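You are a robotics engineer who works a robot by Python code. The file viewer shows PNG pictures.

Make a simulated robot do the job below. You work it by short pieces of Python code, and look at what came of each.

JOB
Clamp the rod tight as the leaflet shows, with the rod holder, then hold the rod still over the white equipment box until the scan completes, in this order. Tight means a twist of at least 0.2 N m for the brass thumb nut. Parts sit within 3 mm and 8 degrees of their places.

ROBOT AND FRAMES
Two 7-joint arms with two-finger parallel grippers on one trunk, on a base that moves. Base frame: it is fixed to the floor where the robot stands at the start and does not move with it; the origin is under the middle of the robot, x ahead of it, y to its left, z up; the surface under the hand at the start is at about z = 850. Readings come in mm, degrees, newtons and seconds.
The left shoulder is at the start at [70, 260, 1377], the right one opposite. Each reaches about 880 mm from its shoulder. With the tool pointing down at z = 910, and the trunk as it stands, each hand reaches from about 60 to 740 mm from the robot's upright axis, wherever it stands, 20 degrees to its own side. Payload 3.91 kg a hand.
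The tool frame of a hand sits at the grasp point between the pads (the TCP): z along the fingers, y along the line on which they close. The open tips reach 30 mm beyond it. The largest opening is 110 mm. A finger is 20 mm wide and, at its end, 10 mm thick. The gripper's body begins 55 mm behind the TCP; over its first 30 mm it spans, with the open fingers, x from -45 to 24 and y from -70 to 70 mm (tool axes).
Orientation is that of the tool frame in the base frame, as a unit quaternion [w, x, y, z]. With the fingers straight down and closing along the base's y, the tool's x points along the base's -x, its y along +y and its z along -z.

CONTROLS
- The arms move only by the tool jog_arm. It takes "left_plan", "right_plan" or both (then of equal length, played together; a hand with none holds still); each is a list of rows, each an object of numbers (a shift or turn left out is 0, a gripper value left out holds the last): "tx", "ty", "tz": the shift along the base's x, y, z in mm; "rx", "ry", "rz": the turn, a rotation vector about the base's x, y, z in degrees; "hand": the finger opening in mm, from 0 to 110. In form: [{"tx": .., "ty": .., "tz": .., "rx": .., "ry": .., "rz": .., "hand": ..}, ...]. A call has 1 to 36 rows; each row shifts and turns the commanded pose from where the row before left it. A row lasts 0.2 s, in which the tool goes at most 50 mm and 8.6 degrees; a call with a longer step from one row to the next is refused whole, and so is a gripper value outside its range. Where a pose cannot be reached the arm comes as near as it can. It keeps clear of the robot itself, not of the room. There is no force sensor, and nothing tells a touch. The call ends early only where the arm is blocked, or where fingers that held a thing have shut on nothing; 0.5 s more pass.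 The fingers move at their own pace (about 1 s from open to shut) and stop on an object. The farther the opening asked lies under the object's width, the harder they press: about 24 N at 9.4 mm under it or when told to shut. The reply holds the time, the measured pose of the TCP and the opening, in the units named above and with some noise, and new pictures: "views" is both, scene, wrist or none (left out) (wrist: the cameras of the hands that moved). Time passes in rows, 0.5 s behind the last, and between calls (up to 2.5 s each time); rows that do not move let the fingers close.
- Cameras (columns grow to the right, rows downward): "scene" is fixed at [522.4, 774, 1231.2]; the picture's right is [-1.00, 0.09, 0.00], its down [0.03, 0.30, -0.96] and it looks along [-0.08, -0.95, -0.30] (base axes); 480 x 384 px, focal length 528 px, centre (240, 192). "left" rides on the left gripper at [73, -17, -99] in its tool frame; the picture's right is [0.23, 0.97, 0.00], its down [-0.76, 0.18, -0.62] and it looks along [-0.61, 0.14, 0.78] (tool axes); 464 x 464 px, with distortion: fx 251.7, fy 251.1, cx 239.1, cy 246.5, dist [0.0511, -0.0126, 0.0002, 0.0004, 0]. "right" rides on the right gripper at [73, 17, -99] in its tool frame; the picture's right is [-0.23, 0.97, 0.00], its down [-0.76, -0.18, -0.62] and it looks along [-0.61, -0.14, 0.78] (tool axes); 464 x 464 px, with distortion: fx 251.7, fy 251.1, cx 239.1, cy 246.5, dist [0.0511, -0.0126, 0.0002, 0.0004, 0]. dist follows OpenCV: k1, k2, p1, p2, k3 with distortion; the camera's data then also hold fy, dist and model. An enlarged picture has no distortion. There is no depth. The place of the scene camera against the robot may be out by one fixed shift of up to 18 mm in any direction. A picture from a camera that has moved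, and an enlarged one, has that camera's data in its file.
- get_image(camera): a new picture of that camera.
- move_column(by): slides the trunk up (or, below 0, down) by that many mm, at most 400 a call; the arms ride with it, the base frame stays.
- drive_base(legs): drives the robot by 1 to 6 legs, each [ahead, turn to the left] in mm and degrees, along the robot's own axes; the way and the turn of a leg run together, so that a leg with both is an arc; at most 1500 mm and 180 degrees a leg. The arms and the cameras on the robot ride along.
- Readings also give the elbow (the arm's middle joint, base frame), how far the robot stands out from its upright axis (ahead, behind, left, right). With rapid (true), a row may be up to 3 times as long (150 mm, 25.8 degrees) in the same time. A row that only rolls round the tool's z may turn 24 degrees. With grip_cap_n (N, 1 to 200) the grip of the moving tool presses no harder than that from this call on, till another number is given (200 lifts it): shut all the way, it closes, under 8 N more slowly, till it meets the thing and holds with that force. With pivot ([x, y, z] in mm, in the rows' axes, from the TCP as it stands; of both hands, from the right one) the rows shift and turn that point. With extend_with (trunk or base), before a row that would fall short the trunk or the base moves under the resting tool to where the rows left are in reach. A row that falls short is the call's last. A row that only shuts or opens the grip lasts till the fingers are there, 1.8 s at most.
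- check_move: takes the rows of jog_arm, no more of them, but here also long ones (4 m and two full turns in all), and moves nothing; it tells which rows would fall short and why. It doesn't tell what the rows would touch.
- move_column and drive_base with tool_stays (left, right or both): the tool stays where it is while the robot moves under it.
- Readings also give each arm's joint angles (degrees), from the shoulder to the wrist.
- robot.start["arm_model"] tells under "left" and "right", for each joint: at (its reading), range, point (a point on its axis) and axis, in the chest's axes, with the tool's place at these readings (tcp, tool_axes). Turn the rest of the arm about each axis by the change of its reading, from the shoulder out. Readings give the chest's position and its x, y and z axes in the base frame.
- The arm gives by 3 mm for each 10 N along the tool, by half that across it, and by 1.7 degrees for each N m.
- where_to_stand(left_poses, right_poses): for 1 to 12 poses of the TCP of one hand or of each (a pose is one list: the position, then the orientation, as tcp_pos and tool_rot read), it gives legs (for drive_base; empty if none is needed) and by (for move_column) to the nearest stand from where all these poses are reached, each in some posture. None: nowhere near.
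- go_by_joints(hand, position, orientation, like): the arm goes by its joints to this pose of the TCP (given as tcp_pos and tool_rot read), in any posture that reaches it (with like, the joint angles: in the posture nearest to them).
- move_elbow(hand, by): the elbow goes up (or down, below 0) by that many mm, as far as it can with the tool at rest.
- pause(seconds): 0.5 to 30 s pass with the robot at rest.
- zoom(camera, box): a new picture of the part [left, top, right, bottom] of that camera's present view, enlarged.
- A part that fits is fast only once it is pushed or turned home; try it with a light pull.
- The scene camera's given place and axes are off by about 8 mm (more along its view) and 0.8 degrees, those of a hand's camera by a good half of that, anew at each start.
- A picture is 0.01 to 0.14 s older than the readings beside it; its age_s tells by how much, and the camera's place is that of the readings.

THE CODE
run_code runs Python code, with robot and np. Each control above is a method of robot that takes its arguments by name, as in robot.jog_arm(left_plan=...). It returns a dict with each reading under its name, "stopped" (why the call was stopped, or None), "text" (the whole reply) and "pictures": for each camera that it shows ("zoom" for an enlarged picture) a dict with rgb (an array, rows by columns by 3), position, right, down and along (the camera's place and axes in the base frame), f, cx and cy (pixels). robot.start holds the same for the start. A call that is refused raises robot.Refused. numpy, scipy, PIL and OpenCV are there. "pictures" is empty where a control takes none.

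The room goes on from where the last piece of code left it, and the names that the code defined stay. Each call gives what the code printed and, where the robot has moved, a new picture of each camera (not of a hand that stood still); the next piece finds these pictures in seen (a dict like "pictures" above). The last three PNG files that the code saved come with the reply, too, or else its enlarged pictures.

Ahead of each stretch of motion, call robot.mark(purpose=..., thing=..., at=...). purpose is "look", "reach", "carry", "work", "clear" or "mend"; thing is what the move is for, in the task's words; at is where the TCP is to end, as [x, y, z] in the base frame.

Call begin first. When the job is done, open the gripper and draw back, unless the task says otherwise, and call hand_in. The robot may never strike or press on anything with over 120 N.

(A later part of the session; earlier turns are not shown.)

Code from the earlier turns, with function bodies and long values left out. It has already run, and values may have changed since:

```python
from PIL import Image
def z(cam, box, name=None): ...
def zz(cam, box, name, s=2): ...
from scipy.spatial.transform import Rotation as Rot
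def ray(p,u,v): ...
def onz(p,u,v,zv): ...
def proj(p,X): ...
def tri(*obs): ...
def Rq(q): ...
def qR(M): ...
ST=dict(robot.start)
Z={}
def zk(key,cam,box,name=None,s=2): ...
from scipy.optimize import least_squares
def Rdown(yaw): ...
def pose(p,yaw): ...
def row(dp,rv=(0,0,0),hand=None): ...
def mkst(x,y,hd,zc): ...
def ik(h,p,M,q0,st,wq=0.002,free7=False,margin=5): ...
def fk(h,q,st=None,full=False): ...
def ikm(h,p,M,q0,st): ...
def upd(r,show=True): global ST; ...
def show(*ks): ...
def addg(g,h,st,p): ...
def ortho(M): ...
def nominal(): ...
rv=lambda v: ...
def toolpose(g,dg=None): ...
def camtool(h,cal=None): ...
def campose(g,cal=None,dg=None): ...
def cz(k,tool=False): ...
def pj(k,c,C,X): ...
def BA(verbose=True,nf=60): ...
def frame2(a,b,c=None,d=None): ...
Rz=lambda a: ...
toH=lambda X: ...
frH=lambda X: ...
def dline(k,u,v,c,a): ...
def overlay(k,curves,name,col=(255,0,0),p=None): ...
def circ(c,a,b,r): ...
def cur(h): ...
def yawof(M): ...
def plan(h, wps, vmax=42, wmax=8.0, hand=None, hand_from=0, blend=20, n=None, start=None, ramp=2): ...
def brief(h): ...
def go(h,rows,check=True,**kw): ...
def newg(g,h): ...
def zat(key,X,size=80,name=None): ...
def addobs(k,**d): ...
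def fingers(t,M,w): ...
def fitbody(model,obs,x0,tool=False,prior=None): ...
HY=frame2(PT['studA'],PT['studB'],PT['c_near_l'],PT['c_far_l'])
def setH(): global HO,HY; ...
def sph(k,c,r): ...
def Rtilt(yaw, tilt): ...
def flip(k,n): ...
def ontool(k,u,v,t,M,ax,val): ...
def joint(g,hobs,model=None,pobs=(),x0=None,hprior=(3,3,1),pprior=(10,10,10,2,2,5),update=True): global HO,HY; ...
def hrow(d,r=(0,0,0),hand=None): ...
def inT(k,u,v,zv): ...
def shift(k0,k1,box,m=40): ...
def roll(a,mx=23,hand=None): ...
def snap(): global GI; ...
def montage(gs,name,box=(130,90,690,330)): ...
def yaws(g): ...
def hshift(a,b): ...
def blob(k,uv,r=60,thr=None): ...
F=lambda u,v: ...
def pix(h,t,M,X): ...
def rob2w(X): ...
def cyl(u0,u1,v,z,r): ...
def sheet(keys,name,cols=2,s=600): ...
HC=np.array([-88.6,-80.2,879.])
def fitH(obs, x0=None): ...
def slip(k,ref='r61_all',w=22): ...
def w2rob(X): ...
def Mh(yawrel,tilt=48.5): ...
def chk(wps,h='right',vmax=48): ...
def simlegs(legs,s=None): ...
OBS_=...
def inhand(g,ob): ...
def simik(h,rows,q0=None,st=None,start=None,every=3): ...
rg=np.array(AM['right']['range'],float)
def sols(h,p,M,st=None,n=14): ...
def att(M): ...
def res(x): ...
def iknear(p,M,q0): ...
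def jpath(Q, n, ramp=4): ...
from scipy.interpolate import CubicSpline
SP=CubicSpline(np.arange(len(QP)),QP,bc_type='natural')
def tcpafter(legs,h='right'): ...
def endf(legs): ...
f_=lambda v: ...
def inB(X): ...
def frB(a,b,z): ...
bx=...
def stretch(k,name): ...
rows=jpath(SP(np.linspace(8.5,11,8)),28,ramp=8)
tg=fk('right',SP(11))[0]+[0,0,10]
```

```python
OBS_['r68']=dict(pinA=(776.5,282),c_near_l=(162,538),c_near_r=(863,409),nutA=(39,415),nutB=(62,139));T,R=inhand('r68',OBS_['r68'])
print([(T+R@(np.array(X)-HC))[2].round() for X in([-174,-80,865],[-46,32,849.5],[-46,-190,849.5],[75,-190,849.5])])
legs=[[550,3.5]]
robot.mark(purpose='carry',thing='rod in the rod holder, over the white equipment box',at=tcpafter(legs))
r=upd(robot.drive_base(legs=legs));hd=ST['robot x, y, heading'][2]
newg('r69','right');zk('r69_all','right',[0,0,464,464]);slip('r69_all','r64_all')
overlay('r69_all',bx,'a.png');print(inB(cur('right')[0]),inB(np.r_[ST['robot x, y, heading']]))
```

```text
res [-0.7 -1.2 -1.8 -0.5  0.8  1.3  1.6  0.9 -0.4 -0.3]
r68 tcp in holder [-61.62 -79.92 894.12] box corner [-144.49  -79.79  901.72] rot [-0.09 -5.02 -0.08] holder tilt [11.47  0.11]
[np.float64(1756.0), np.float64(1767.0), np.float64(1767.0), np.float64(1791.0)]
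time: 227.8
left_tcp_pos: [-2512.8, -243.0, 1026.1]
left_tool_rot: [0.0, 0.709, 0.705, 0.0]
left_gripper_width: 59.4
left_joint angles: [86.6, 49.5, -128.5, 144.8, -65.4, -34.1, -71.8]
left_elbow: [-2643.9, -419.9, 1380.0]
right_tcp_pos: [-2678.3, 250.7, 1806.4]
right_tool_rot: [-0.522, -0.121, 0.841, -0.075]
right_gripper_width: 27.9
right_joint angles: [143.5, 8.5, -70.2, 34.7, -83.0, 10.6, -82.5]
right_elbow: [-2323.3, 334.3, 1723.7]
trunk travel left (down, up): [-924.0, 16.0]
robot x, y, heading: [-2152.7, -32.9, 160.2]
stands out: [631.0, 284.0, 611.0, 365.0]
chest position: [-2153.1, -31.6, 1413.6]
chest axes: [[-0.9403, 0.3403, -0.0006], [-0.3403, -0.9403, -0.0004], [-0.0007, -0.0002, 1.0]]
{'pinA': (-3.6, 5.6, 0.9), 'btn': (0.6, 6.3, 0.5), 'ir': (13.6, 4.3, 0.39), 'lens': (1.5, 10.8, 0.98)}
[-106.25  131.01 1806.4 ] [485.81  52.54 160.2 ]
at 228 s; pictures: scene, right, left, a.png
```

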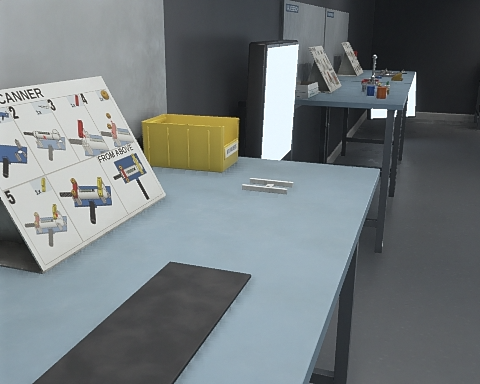

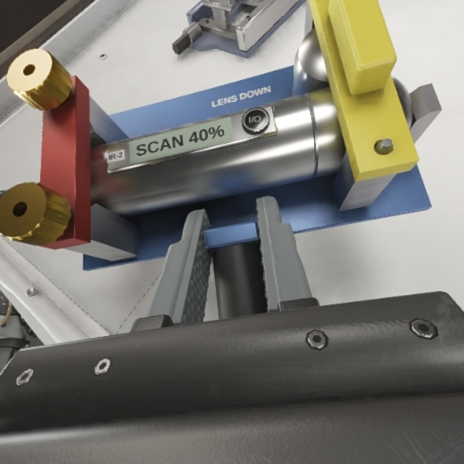

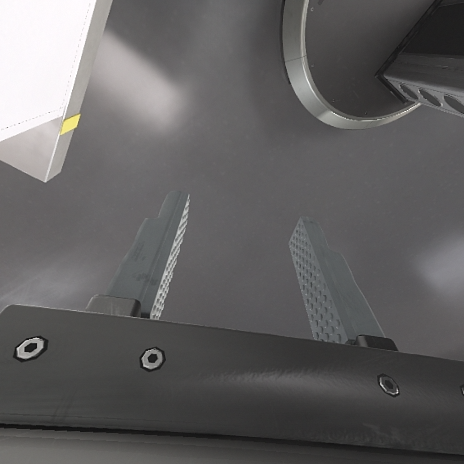

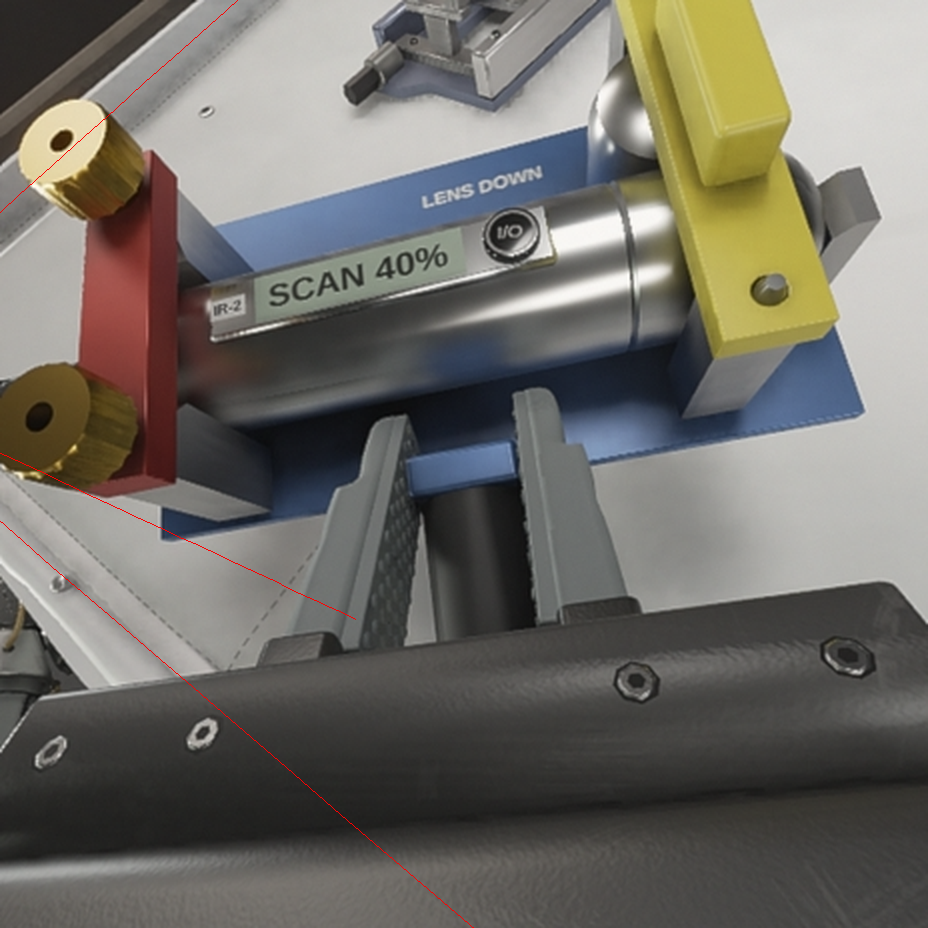

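```python
robot.mark(purpose='work',thing='rod, held still over the white equipment box',at=cur('right')[0].tolist())
ims=[]
for i in range(4):
    upd(robot.pause(seconds=1.0),False)
    k=f'r69_d{i}';zk(k,'right',[95,40,295,240]);ims.append(Image.fromarray(Z[k]['rgb']).crop((0,250,928,650)).resize((696,300)))
    print(ST['time'],ST['right_tcp_pos'])
W_=Image.new('RGB',(1392,600))
for i,im in enumerate(ims):W_.paste(im,((i%2)*696,(i//2)*300))
W_.save('a.png')
```

```text
228.8 [-2680.6, 252.6, 1804.0]
229.8 [-2680.1, 252.7, 1805.2]
230.8 [-2680.2, 253.0, 1805.1]
231.8 [-2680.1, 252.9, 1805.1]
at 232 s; pictures: scene, a.png
```

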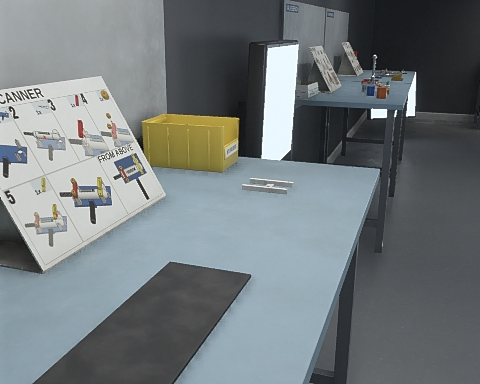

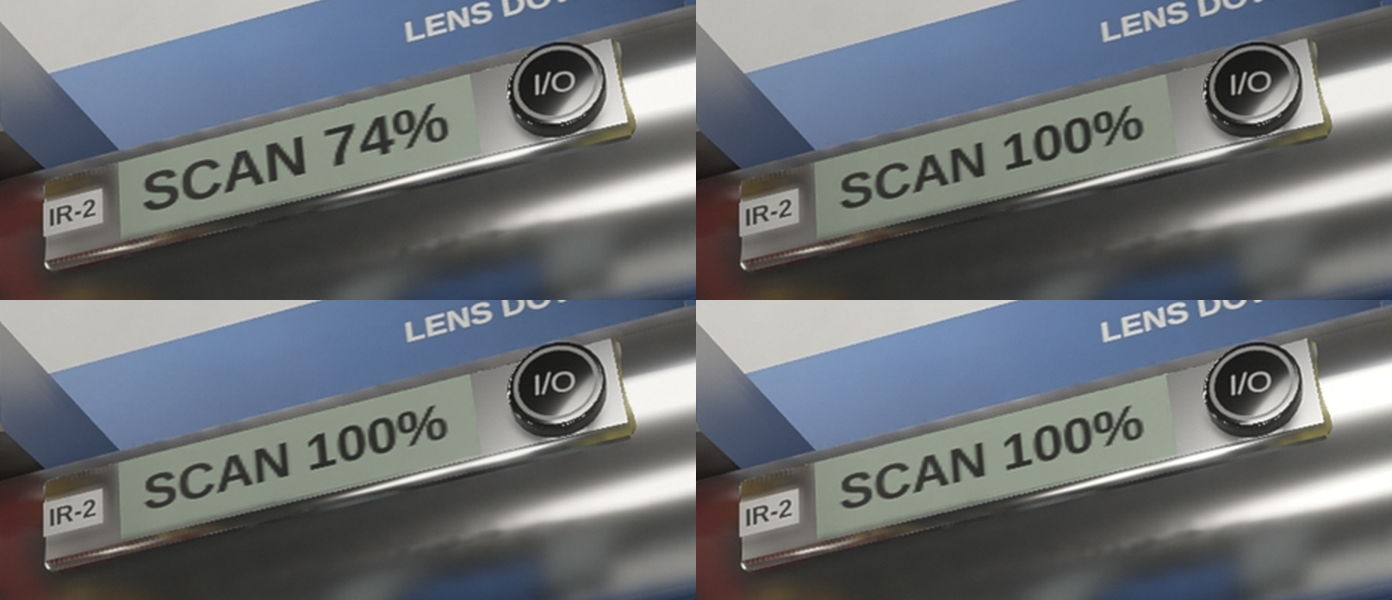

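```python
legs=[[-570,0]]
robot.mark(purpose='carry',thing='rod in the rod holder, back to the bench',at=tcpafter(legs))
r=upd(robot.drive_base(legs=legs));hd=ST['robot x, y, heading'][2]
newg('r70','right');zk('r70_all','right',[0,0,464,464]);slip('r70_all','r64_all')
overlay('r70_all',bx,'a.png');print(inB(cur('right')[0]),inB(np.r_[ST['robot x, y, heading']]))
# plan the way down to the bench, clear of the wrist's singular angle
qc=SP(2.8);want2=np.array([38,36,32,24,12,1.8])
def res(x):
    Q=np.vstack([qc,x.reshape(-1,7)]);o=[np.diff(Q,axis=0).ravel()*0.25,np.diff(Q,2,axis=0).ravel()*0.4]
    for q,w in zip(Q[1:],want2):
        a,b=fk('right',q);e=att(b);o.append([e[2],(e[1]-w)*.6,(e[0]-25)*.1,max(0,-q[5]-68)*.7]);o.append(3*np.exp((rg[:,0]-q)/15));o.append(3*np.exp((q-rg[:,1])/15))
    X=w2rob(a);o.append([X[2]-925,(e[1]-1.8)*3,e[2]*3,(X[0]-620)*.03,(e[0]-10)*.3])
    return np.concatenate(o)
qe=np.array([50,8,-80,70,-55,-65,-50.])
s=least_squares(res,np.array([qc+(qe-qc)*i/6 for i in range(1,7)]).ravel(),max_nfev=30);QD=np.vstack([qc,s.x.reshape(-1,7)])
for q in QD:
    a,b,P=fk('right',q,full=True);print(q.round(),w2rob(a).round(),att(b).round(),w2rob(P[3]).round())
```

```text
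time: 235.7
left_tcp_pos: [-1971.5, -438.8, 1025.3]
left_tool_rot: [0.0, 0.707, 0.707, 0.0]
left_gripper_width: 59.4
left_joint angles: [86.6, 49.5, -128.5, 144.8, -65.4, -34.2, -71.8]
left_elbow: [-2105.1, -614.4, 1379.6]
right_tcp_pos: [-2137.0, 55.1, 1804.1]
right_tool_rot: [-0.521, -0.124, 0.841, -0.077]
right_gripper_width: 27.9
right_joint angles: [143.1, 9.0, -69.6, 36.0, -83.1, 10.0, -82.0]
right_elbow: [-1783.7, 143.6, 1720.8]
trunk travel left (down, up): [-924.0, 16.0]
robot x, y, heading: [-1611.5, -228.3, 160.2]
stands out: [631.0, 284.0, 611.0, 369.0]
chest position: [-1611.5, -227.1, 1413.3]
chest axes: [[-0.9407, 0.3391, -0.0011], [-0.3391, -0.9407, 0.0], [-0.001, 0.0004, 1.0]]
{'pinA': (-3.9, 5.8, 0.95), 'btn': (0.6, 6.8, 0.73), 'ir': (37.7, 47.8, 0.32), 'lens': (1.6, 11.7, 0.95)}
[ 469.23  140.38 1804.1 ] [1061.12   62.06  160.2 ]
[ 71.   8. -33. 111. -57. -65. -90.] [ 624.   -1. 1506.] [28. 39.  0.] [ 435. -298. 1318.]
[ 69.  13. -35. 109. -47. -60. -98.] [ 650.  -20. 1484.] [28. 38.  0.] [ 426. -327. 1302.]
[  65.   17.  -38.  106.  -38.  -54. -105.] [ 679.  -44. 1443.] [28. 36.  0.] [ 413. -354. 1281.]
[  60.   21.  -41.  102.  -29.  -49. -112.] [ 709.  -74. 1368.] [26. 31.  0.] [ 391. -379. 1251.]
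[  52.   25.  -46.   96.  -21.  -44. -118.] [ 725. -114. 1245.] [23. 23.  0.] [ 358. -402. 1211.]
[  41.   29.  -51.   89.  -13.  -39. -122.] [ 705. -165. 1084.] [19. 12.  0.] [ 310. -421. 1168.]
[  30.   31.  -56.   82.   -5.  -34. -125.] [ 637. -222.  925.] [14.  2.  0.] [ 251. -435. 1130.]
at 236 s; pictures: scene, right, left, a.png
```

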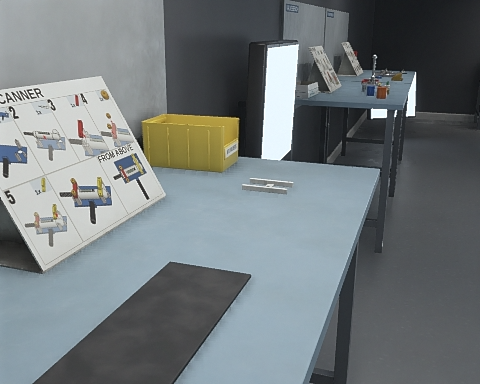

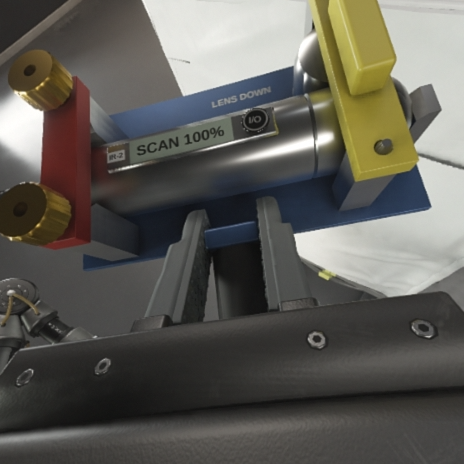

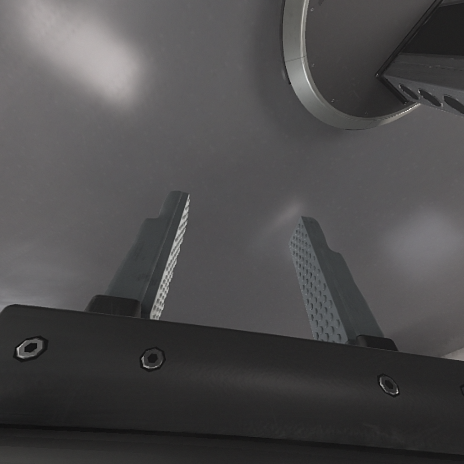

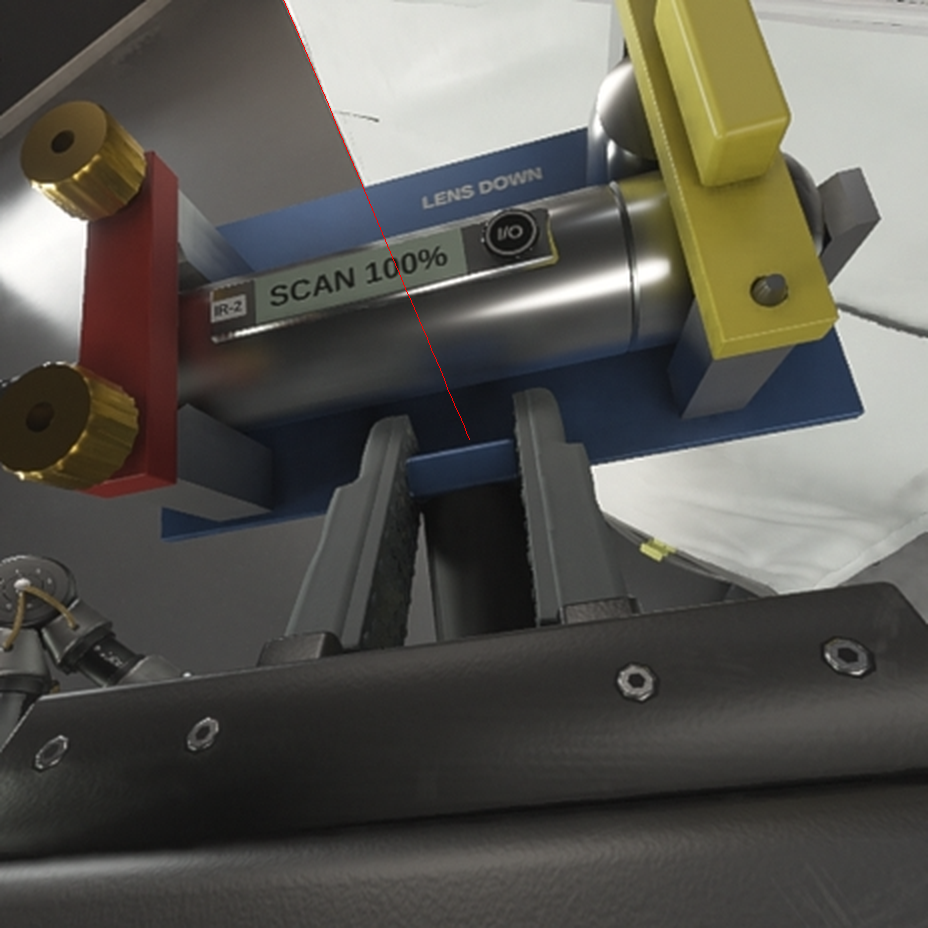

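```python
q0=np.array(ST['right_joint angles']);qe=QD[2];want3=np.array([27,37,41,41,39])
def res(x):
    Q=np.vstack([q0,x.reshape(-1,7),qe]);o=[np.diff(Q,axis=0).ravel()*0.25,np.diff(Q,2,axis=0).ravel()*0.5]
    for q,w in zip(Q[1:-1],want3):
        a,b=fk('right',q);e=att(b);X=w2rob(a);o.append([e[2],(e[1]-w)*.6,(e[0]-31)*.15,max(0,X[0]-690)*.2,max(0,X[2]-1805)*.2])
    return np.concatenate(o)
s=least_squares(res,np.array([q0+(qe-q0)*i/6 for i in range(1,6)]).ravel(),max_nfev=30);QE=np.vstack([q0,s.x.reshape(-1,7),qe])
for q in QE:
    a,b,P=fk('right',q,full=True);print(q.round(),w2rob(a).round(),att(b).round(),w2rob(P[3]).round())
rows=jpath(QE,36,ramp=10);simik('right',rows,every=4);print(robot.check_move(right_plan=rows)['text'],max(np.linalg.norm([r_['tx'],r_['ty'],r_['tz']]) for r_ in rows))
```

```text
[143.   9. -70.  36. -83.  10. -82.] [ 590.  -88. 1804.] [36. 13.  0.] [ 288. -290. 1722.]
[133.  13. -60.  47. -70.  -2. -82.] [ 641.  -76. 1806.] [37. 25. -0.] [ 335. -319. 1678.]
[122.  15. -52.  59. -60. -14. -83.] [ 670.  -62. 1791.] [37. 35. -0.] [ 376. -336. 1624.]
[109.  16. -46.  71. -52. -24. -86.] [ 688.  -40. 1738.] [37. 40.  0.] [ 413. -341. 1553.]
[ 95.  15. -43.  84. -47. -34. -91.] [ 693.  -20. 1654.] [37. 42. -0.] [ 437. -340. 1468.]
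[ 80.  16. -40.  96. -42. -44. -98.] [ 692.  -22. 1550.] [33. 40. -0.] [ 438. -344. 1374.]
[  65.   17.  -38.  106.  -38.  -54. -105.] [ 679.  -44. 1443.] [28. 36.  0.] [ 413. -354. 1281.]
3 [-2150.    56.  1804.] [142.  11. -73.  41. -77.  12. -79.] 0.0
7 [-2178.    60.  1805.] [138.  14. -72.  47. -68.   8. -76.] 0.0
11 [-2210.    60.  1801.] [130.  17. -69.  57. -56.  -1. -74.] 0.0
15 [-2235.    51.  1767.] [122.  20. -68.  68. -46. -10. -73.] 0.0
19 [-2252.    34.  1702.] [114.  22. -69.  79. -37. -19. -73.] 0.0
23 [-2258.    24.  1615.] [106.  24. -72.  90. -30. -29. -75.] 0.0
27 [-2253.    30.  1524.] [ 98.  27. -76.  99. -25. -39. -77.] 0.0
31 [-2242.    40.  1465.] [ 94.  29. -79. 105. -22. -45. -78.] 0.0
35 [-2236.    44.  1443.] [ 92.  30. -80. 107. -21. -48. -79.] 0.0
every row is in reach 24.62564094170063
at 236 s; pictures: scene
```

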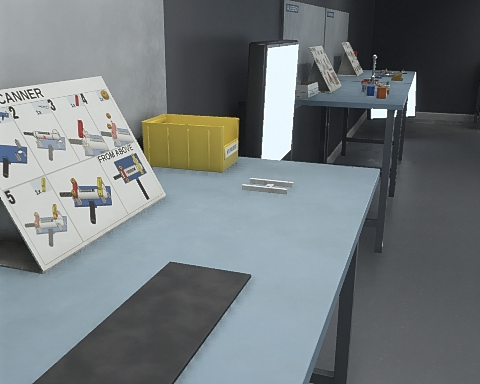

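```python
robot.mark(purpose='carry',thing='rod in the rod holder, back to the bench',at=fk('right',qe)[0].tolist())
go('right',rows)
newg('r71','right');zk('r71_all','right',[0,0,464,464],'a.png');slip('r71_all','r64_all')
print(ST['stands out'],w2rob(ST['right_elbow']),w2rob(cur('right')[0]),att(cur('right')[1]))
# stand for setting the holder down at its old place
TP=frH([-62,-80,0]);YREL=8.0;HD2=HY-YREL
XR=np.array([640,-170,0]);SB=TP-Rz(HD2)@XR
print('stand',SB,HD2,'from edge',-240-toH(SB)[0])
f_=lambda v:np.r_[endf([[0,v[0]],[v[1],v[2]]])[0]-SB[:2],(endf([[0,v[0]],[v[1],v[2]]])[1]-HD2)*10]
v=least_squares(f_,[-100,1600,-90]).x;print(v)
f2=lambda v:np.r_[endf([[0,v[0]],[v[1],0],[700,v[2]]])[0]-SB[:2],(endf([[0,v[0]],[v[1],0],[700,v[2]]])[1]-HD2)*10]
v=least_squares(f2,[-130,1000,-60]).x;print(v,simlegs([[0,v[0]],[v[1],0],[350,v[2]/2],[350,v[2]/2]]))
```

```text
right t 244.0 pos [-2234.8    44.5  1442.9] yaw 7.95 tilt [-56.61  -7.91] w 27.9 q [91.2, 30.1, -79.6, 107.2, -20.7, -48.2, -79.4] chest [-1611.8, -227.7, 1413.8] stopped None
{'pinA': (-8.2, 11.6, 0.91), 'btn': (1.8, 16.1, 0.67), 'ir': (8.5, 15.4, 0.74), 'lens': (3.4, 22.8, 0.91)}
[719.0, 284.0, 611.0, 491.0] [ 412.73 -422.25 1426.1 ] [ 678.37  -45.07 1442.9 ] [27.79 35.7  -0.07]
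stand [-50.31 323.91   0.  ] -32.21016619670267 from edge 432.11213683139397
[ -89.03 1903.9  -103.38]
[-128.46 1054.75  -63.95] [(-1612, -228, np.float64(31.7)), (-715, 327, np.float64(31.7)), (-382, 420, np.float64(-0.2)), (-50, 324, np.float64(-32.2))]
at 244 s; pictures: scene, right, a.png
```

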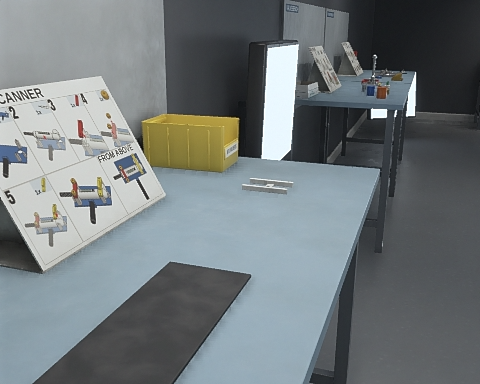

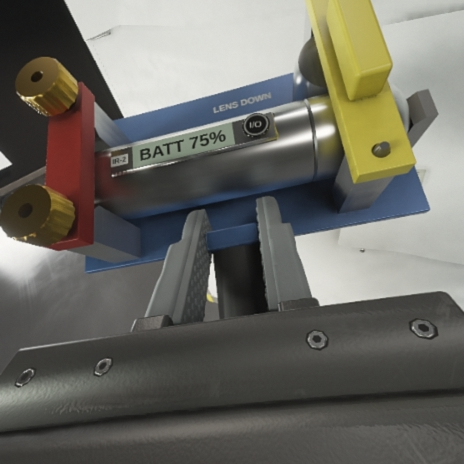

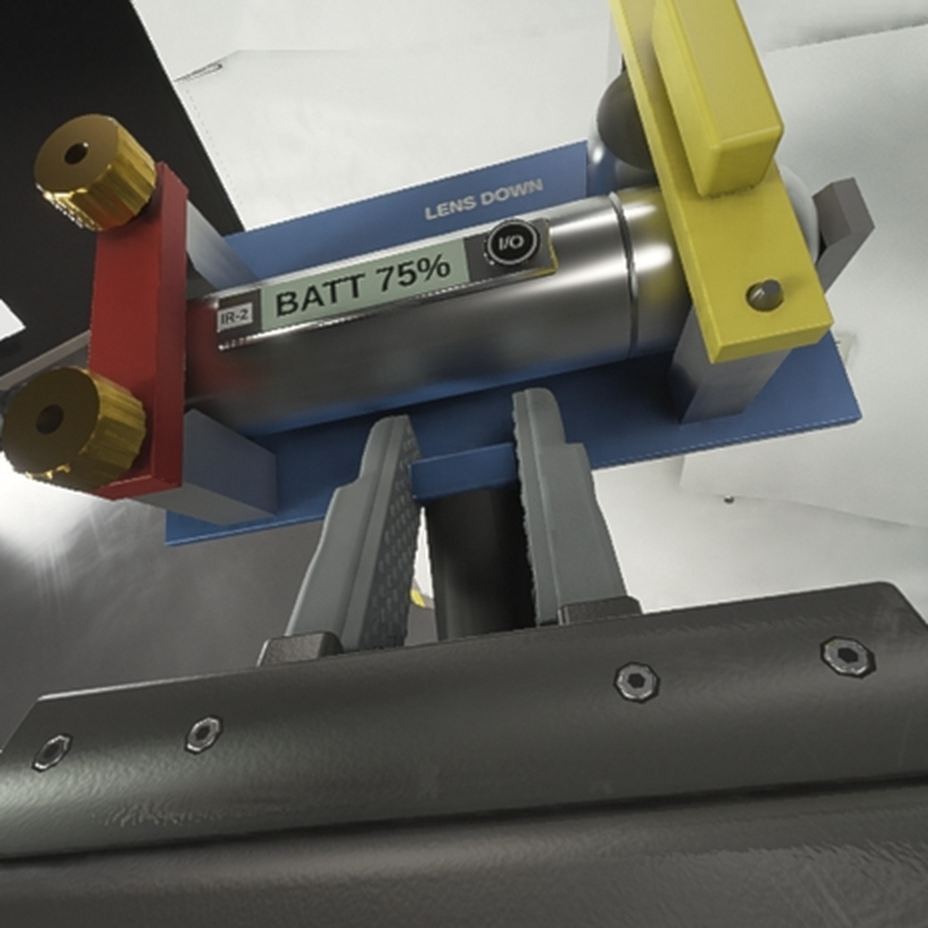

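```python
OBS_['r71']=dict(pinA=(771.8,289),c_near_l=(167,542),c_near_r=(859,415),nutA=(50,418),nutB=(77,152));T,R=inhand('r71',OBS_['r71'])
for XR,YREL in [([640,-130,0],0),([640,-100,0],0),([680,-130,0],3)]:
    print(XR,YREL)
    rows=plan('right',[(rob2w([720,-90,1150]),Mh(14,50.4+24)),(rob2w(np.array(XR)+[0,0,895]),Mh(YREL,53.5))],vmax=30,blend=120)
    simik('right',rows,every=4);print(robot.check_move(right_plan=rows)['text'])
```

```text
res [-1.1 -1.  -2.1 -0.3  1.3  1.2  2.1  0.7 -0.7 -0.4]
r71 tcp in holder [-61.38 -79.87 896.08] box corner [-144.38  -79.61  901.98] rot [-0.15 -6.2  -0.16] holder tilt [31.14 -0.01]
[640, -130, 0] 0
3 [-2242.    61.  1355.] [ 84.  30. -86. 106.  -8. -52. -88.] 0.0
7 [-2251.    84.  1238.] [ 76.  29. -95.  99.   8. -52. -97.] 0.0
11 [-2242.   100.  1122.] [  68.   26. -102.   90.   18.  -53.  -99.] 0.0
15 [-2209.   107.  1008.] [  59.   23. -102.   83.   16.  -54.  -95.] 0.0
19 [-2173.   111.   904.] [  51.   19. -100.   72.   12.  -53.  -90.] 0.0
20 [-2170.   111.   895.] [  50.   19. -100.   71.   11.  -53.  -90.] 0.0
every row is in reach
[640, -100, 0] 0
3 [-2242.    61.  1355.] [ 84.  30. -86. 106.  -9. -52. -88.] 0.0
7 [-2251.    83.  1239.] [ 76.  29. -95.  99.   8. -52. -97.] 0.0
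11 [-2244.    95.  1123.] [  68.   25. -102.   90.   18.  -53.  -99.] 0.0
15 [-2215.    91.  1009.] [  59.   21. -102.   82.   16.  -55.  -95.] 0.0
19 [-2183.    84.   904.] [  50.   16. -100.   70.   12.  -54.  -90.] 0.0
20 [-2180.    83.   895.] [ 49.  15. -99.  68.  11. -54. -90.] 0.0
every row is in reach
[680, -130, 0] 3
3 [-2242.    61.  1356.] [ 84.  30. -86. 106.  -9. -52. -88.] 0.0
7 [-2251.    83.  1241.] [ 76.  29. -95.  99.   8. -52. -97.] 0.0
11 [-2249.   101.  1125.] [  69.   25. -101.   89.   17.  -51.  -99.] 0.0
15 [-2231.   114.  1010.] [  60.   22. -101.   78.   12.  -49.  -93.] 0.0
19 [-2209.   124.   905.] [ 52.  17. -99.  63.   7. -44. -88.] 0.0
20 [-2208.   125.   895.] [ 52.  16. -98.  61.   6. -43. -88.] 0.0
every row is in reach
at 244 s; pictures: scene
```

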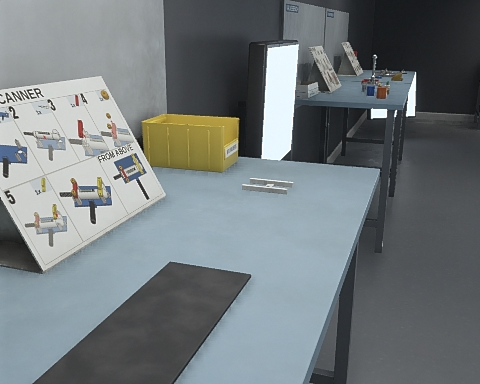

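```python
HD2=HY;SB=TP-Rz(HD2)@np.array([660,-90,0])
f2=lambda v:np.r_[endf([[0,v[0]],[v[1],0],[700,v[2]]])[0]-SB[:2],(endf([[0,v[0]],[v[1],0],[700,v[2]]])[1]-HD2)*10]
v=least_squares(f2,[-130,1000,-60]).x;legs=[[0,round(v[0],1)],[round(v[1]),0],[700,round(v[2],1)]];print(SB,legs)
robot.mark(purpose='carry',thing='rod in the rod holder, back to the bench',at=tcpafter(legs))
r=upd(robot.drive_base(legs=legs));hd=ST['robot x, y, heading'][2]
newg('r72','right');zk('r72_all','right',[0,0,464,464],'a.png');slip('r72_all','r64_all')
print(w2rob(TP),HY-hd,toH(cur('right')[0]))
```

```text
[-164.46  191.67    0.  ] [[0, np.float64(-132.7)], [869, 0], [700, np.float64(-51.7)]]
time: 258.1
left_tcp_pos: [146.1, 492.9, 1025.9]
left_tool_rot: [0.001, -0.703, 0.711, 0.0]
left_gripper_width: 59.4
left_joint angles: [86.4, 49.4, -128.5, 144.7, -65.3, -34.2, -71.9]
left_elbow: [277.4, 669.9, 1377.8]
right_tcp_pos: [408.0, 8.8, 1442.3]
right_tool_rot: [-0.045, 0.729, 0.049, 0.681]
right_gripper_width: 27.9
right_joint angles: [91.1, 30.1, -79.5, 107.1, -20.7, -48.2, -79.5]
right_elbow: [23.2, -256.3, 1423.9]
trunk travel left (down, up): [-924.0, 16.0]
robot x, y, heading: [-220.1, 284.4, -20.2]
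stands out: [718.0, 284.0, 612.0, 490.0]
chest position: [-215.7, 284.9, 1413.7]
chest axes: [[0.9385, -0.3452, -0.0011], [0.3452, 0.9385, -0.0009], [0.0014, 0.0005, 1.0]]
cut short: leg 3
{'pinA': (-8.9, 12.1, 0.95), 'btn': (2.0, 17.6, 0.76), 'ir': (9.1, 16.2, 0.88), 'lens': (3.8, 24.3, 0.96)}
[ 732.37 -205.73    0.  ] -4.01016619670267 [-124.89   77.97 1442.3 ]
at 258 s; pictures: scene, right, left, a.png
```

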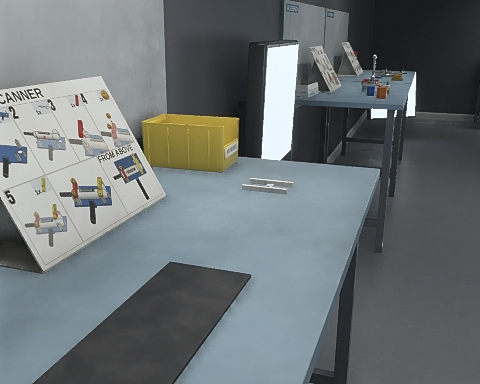

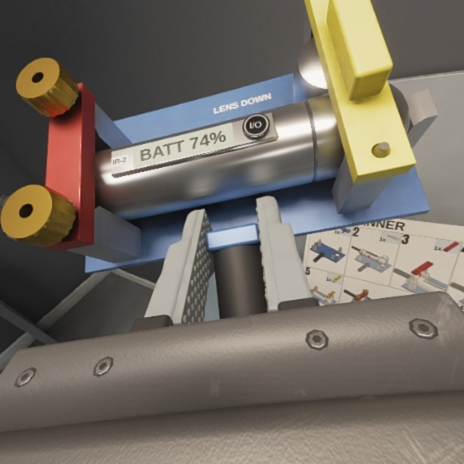

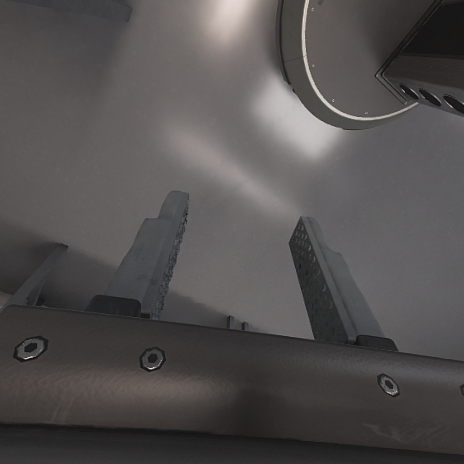

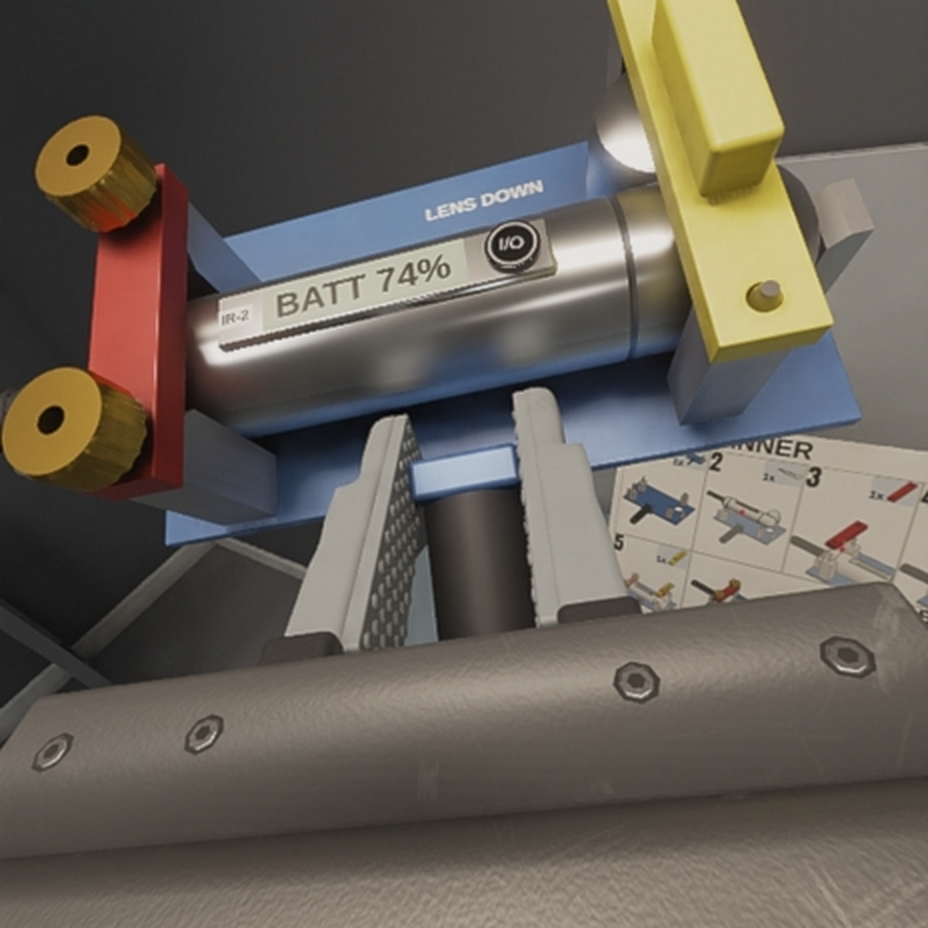

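```python
p,M=cur('right')
tg=frH([-62,-80,920]);Mt=Rtilt(HY,55.0)@Rz(180)
def spline_rows(P,E,n,ramp):
    s_=np.linspace(0,1,len(P));cp=CubicSpline(s_,np.array(P),bc_type='natural');ce=CubicSpline(s_,np.array(E),bc_type='natural')
    k=np.arange(n);w=np.minimum(1,np.minimum(k+1,n-k)/(ramp+1));ts=np.r_[0,np.cumsum(w)/w.sum()]
    PS=[(cp(t_),Mh(ce(t_)[0],50.4+ce(t_)[1])) for t_ in ts]
    return [row(b[0]-a[0],np.degrees(Rot.from_matrix(b[1]@a[1].T).as_rotvec())) for a,b in zip(PS[:-1],PS[1:])]
e0=att(M)
rows=spline_rows([p,frH([-80,-20,1180]),tg],[e0[:2],[10,23],att(Mt)[:2]],36,11)
simik('right',rows,every=4)
print(robot.check_move(right_plan=rows[:-1]+[row([0,0,-30])])['text'],max(np.linalg.norm([r_['tx'],r_['ty'],r_['tz']]) for r_ in rows))
```

```text
3 [ 408.    1. 1425.] [ 90.  30. -81. 107. -19. -49. -81.] 0.0
7 [ 409.  -20. 1379.] [ 86.  32. -84. 107. -13. -51. -85.] 0.0
11 [ 409.  -52. 1306.] [ 81.  33. -89. 105.  -2. -53. -91.] 0.0
15 [ 409.  -85. 1222.] [ 75.  33. -95.  99.   7. -54. -95.] 0.0
19 [ 408. -112. 1138.] [ 70.  31. -98.  91.  10. -53. -95.] 0.0
23 [ 406. -133. 1055.] [ 64.  28. -98.  81.   9. -50. -91.] 0.0
27 [ 403. -149.  982.] [ 59.  24. -97.  69.   5. -46. -87.] 0.0
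31 [ 401. -158.  937.] [ 56.  20. -95.  59.   3. -42. -85.] 0.0
35 [ 401. -161.  920.] [ 55.  19. -95.  55.   2. -39. -84.] 0.0
every row is in reach 22.807243139968293
at 258 s; pictures: scene
```

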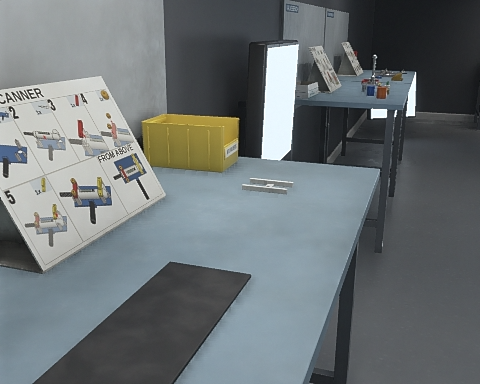

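```python
robot.mark(purpose='carry',thing='rod in the rod holder, back onto the bench',at=tg.tolist())
go('right',rows)
newg('r73','right');zk('r73_all','right',[0,0,464,464],'a.png');slip('r73_all','r64_all')
zat('s_r73',frH([-50,-80,900]),170,'b.png');print(toH(cur('right')[0]),att(cur('right')[1]))
```

```text
right t 266.6 pos [ 400.8 -162.7  918. ] yaw 155.47 tilt [ 42.52 -19.52] w 27.8 q [54.1, 18.8, -93.5, 54.9, 2.1, -39.6, -85.6] chest [-213.5, 283.0, 1413.1] stopped None
{'pinA': (-18.9, 26.3, 0.89), 'btn': (5.7, 33.8, 0.43), 'ir': (20.9, 32.7, 0.83), 'lens': (24.5, 48.8, 0.65)}
[-61.13 -81.4  918.  ] [-4.32  4.34 -0.17]
at 267 s; pictures: scene, right, a.png, b.png
```

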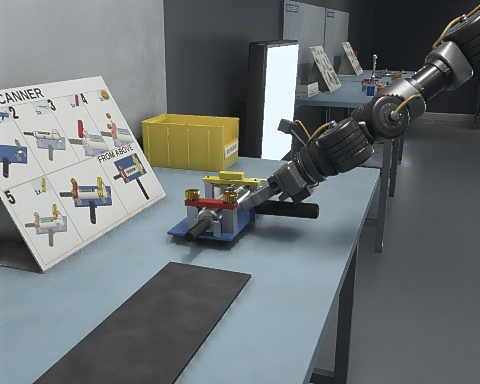

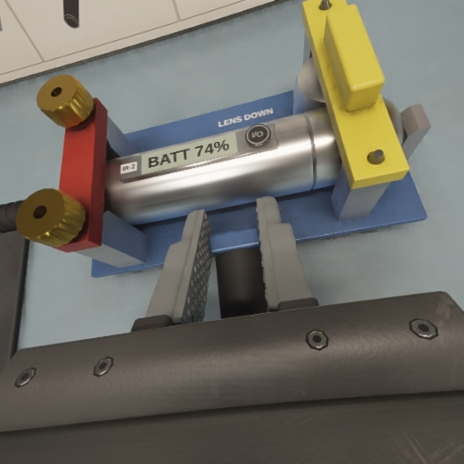

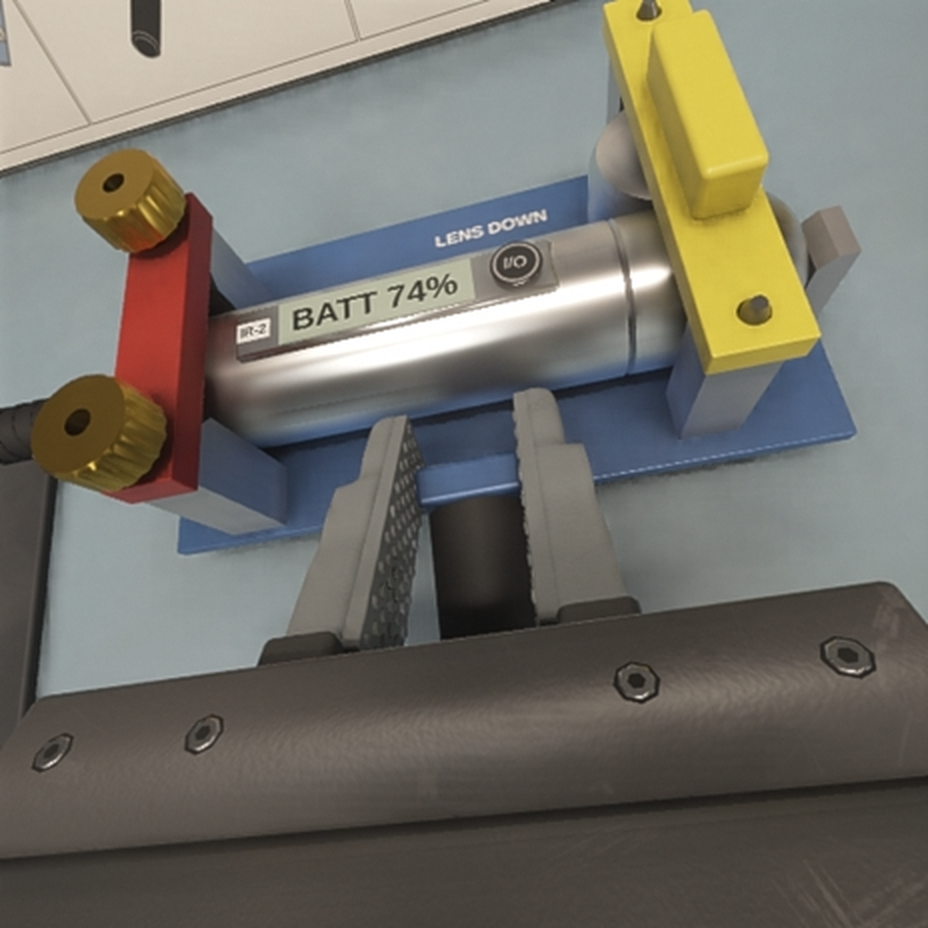

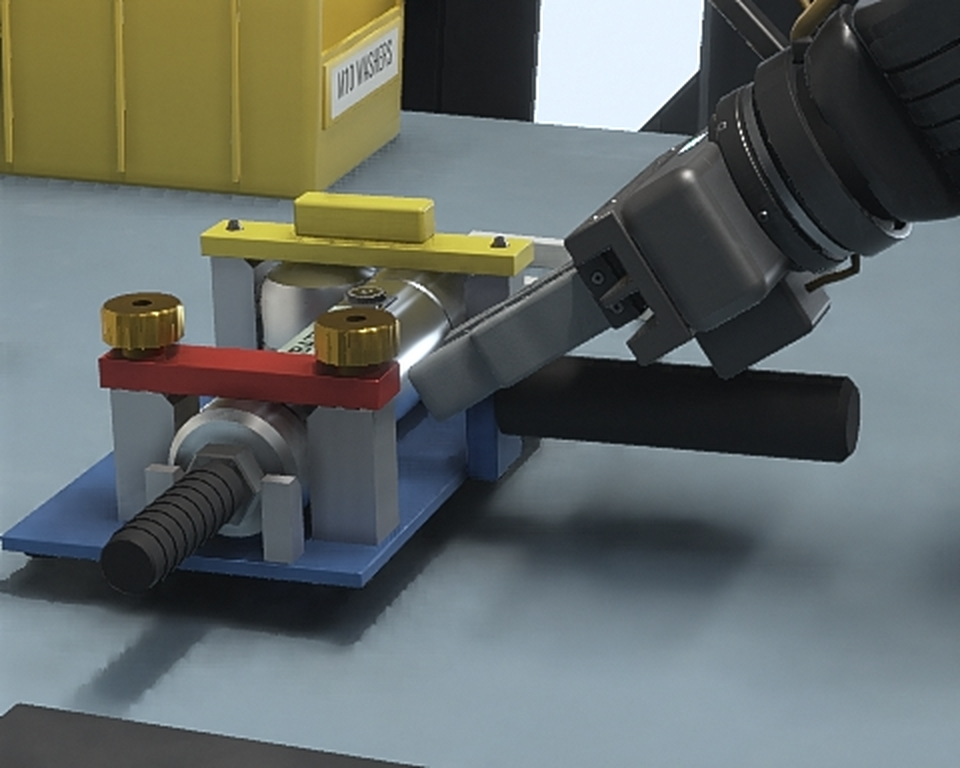

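```python
OBS_['r73']=dict(pinA=(761,304),c_near_l=(179,551),c_near_r=(854,433),nutA=(77,421),nutB=(113,183),pinB=(652,1));T,R=inhand('r73',OBS_['r73'])
T2,R2,a2=fitH([('s_r73',dict(nutB=(142,303),nutA=(356,319),pinA=(499,237),pinB=(234,220),c_near_l=(361,576),c_far_l=(2,539)))])
ft=[[-40,25,849.5],[-40,-183,849.5],[68,25,849.5],[68,-183,849.5]]
for T_,R_ in((T,R),(T2,R2)):print([(T_+R_@(np.array(X)-HC))[2].round(1) for X in ft],np.degrees(R_[2,:2]))
t,M=toolpose('r73');zin=(R.T@(t-T)+HC)[2];tilt=np.degrees(R[2,0]+R2[2,0])/2
dz=zin-t[2]-3.0;print(dz,tilt)
assert -26<dz<-12 and -4<tilt<1
p,M=cur('right')
robot.mark(purpose='carry',thing='rod in the rod holder, back onto the bench',at=(p+[0,0,dz+2]).tolist())
rows=plan('right',[(p+[0,0,dz],rv(Rz(HY)@np.array([0,tilt+0.4,0]))@M)],vmax=3.5,ramp=3);print(len(rows))
go('right',rows)
newg('r74','right');zk('r74_all','right',[0,0,464,464],'a.png')
zat('s_r74',frH([-50,-80,900]),170,'b.png');print(toH(cur('right')[0]),att(cur('right')[1]),ST['chest axes'])
```

```text
res [-1.   0.3 -2.5  0.   1.8  0.2  1.7  1.1  0.8 -1.6 -1.4 -0.4]
r73 tcp in holder [-61.11 -80.06 900.34] box corner [-144.33  -80.2   901.01] rot [ 0.08 -9.8   0.09] holder tilt [-2.04 -0.23]
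res [-0.1  1.5  0.4  0.8  0.8 -0.6 -0.4  0.3  0.3 -1.3 -1.  -0.8]
[np.float64(866.1), np.float64(866.9), np.float64(862.2), np.float64(863.1)] [-2.04 -0.23]
[np.float64(866.7), np.float64(869.0), np.float64(862.3), np.float64(864.5)] [-2.37 -0.62]
-20.725900248122343 -2.207251273959086
9
right t 268.4 pos [ 401.  -163.1  900. ] yaw 155.82 tilt [ 43.98 -19.58] w 27.8 q [52.2, 16.4, -96.3, 49.1, 8.0, -36.5, -85.9] chest [-214.4, 284.0, 1414.1] stopped None
[-60.78 -81.68 900.  ] [-4.01  6.76  0.29] [[0.9385, -0.3452, -0.0012], [0.3452, 0.9385, 0.0002], [0.0011, -0.0006, 1.0]]
at 268 s; pictures: scene, right, a.png, b.png
```

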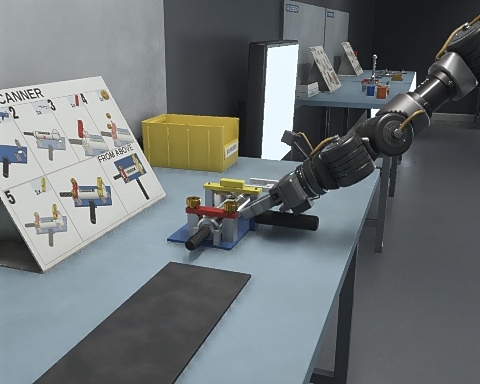

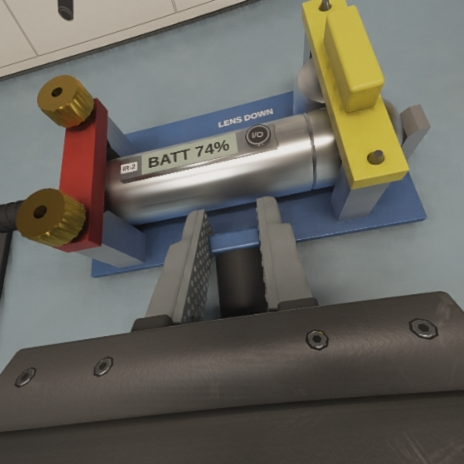

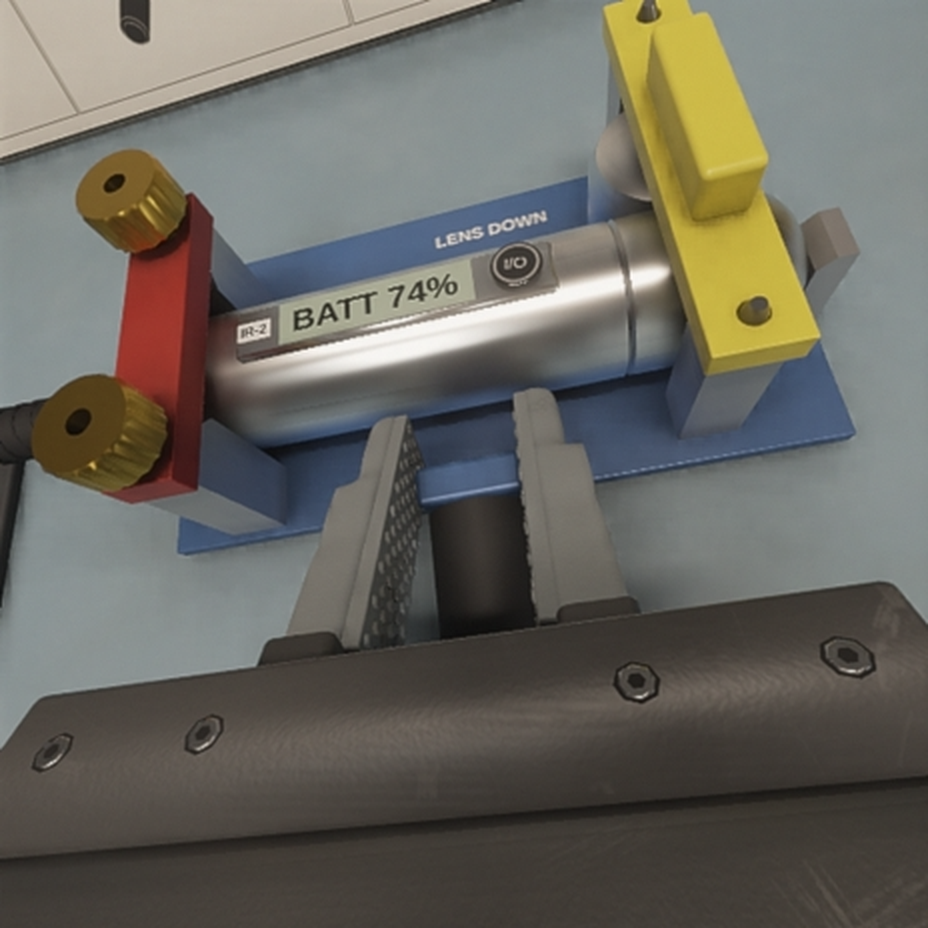

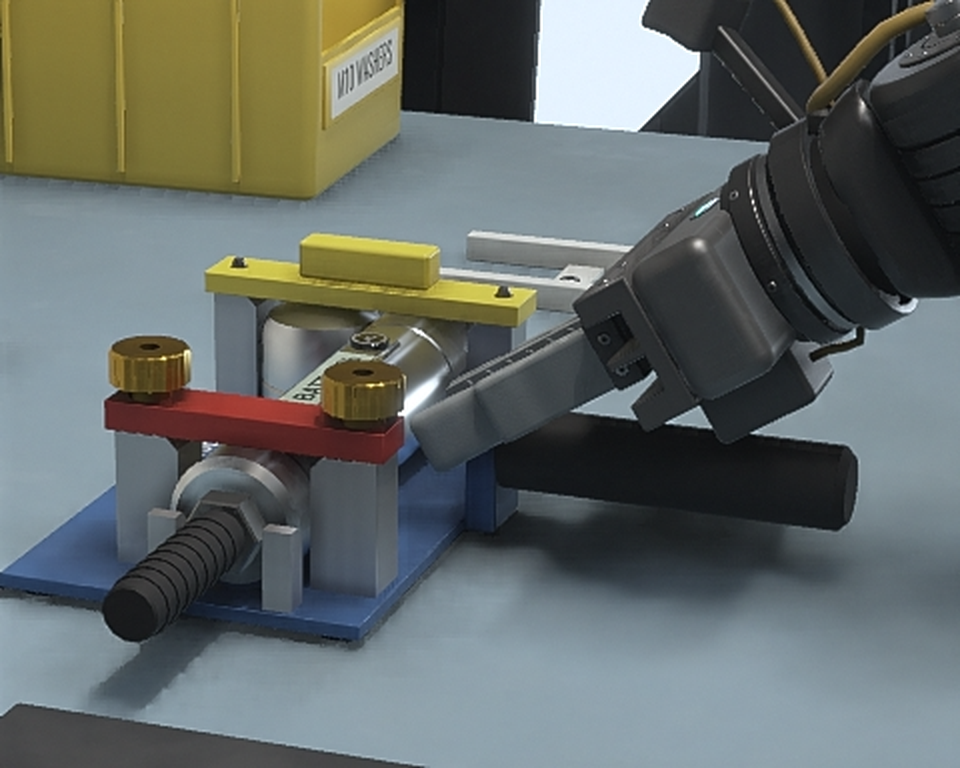

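```python
p,M=cur('right')
tg=p+Rz(HY)@np.array([-130,0,130.])
robot.mark(purpose='clear',thing='rod holder',at=tg.tolist())
rows=[dict(hand=56),row([0,0,2])]+plan('right',[(p+Rz(HY)@np.array([-8,0,35.]),None),(tg,None)],vmax=32,blend=30)
go('right',rows)
newg('r75','right');zk('r75_all','right',[0,0,464,464],'a.png')
zat('s_r75',frH([-10,-60,885]),120,'b.png')
zat('r75_h',frH([0,-70,895]),260,'c.png')
```

```text
right t 272.1 pos [ 282.5 -106.4 1027.7] yaw 155.66 tilt [ 43.65 -19.66] w 56.0 q [58.3, 36.0, -99.7, 104.5, 11.6, -71.6, -90.6] chest [-216.4, 284.4, 1412.9] stopped None
at 272 s; pictures: scene, right, a.png, b.png, c.png
```

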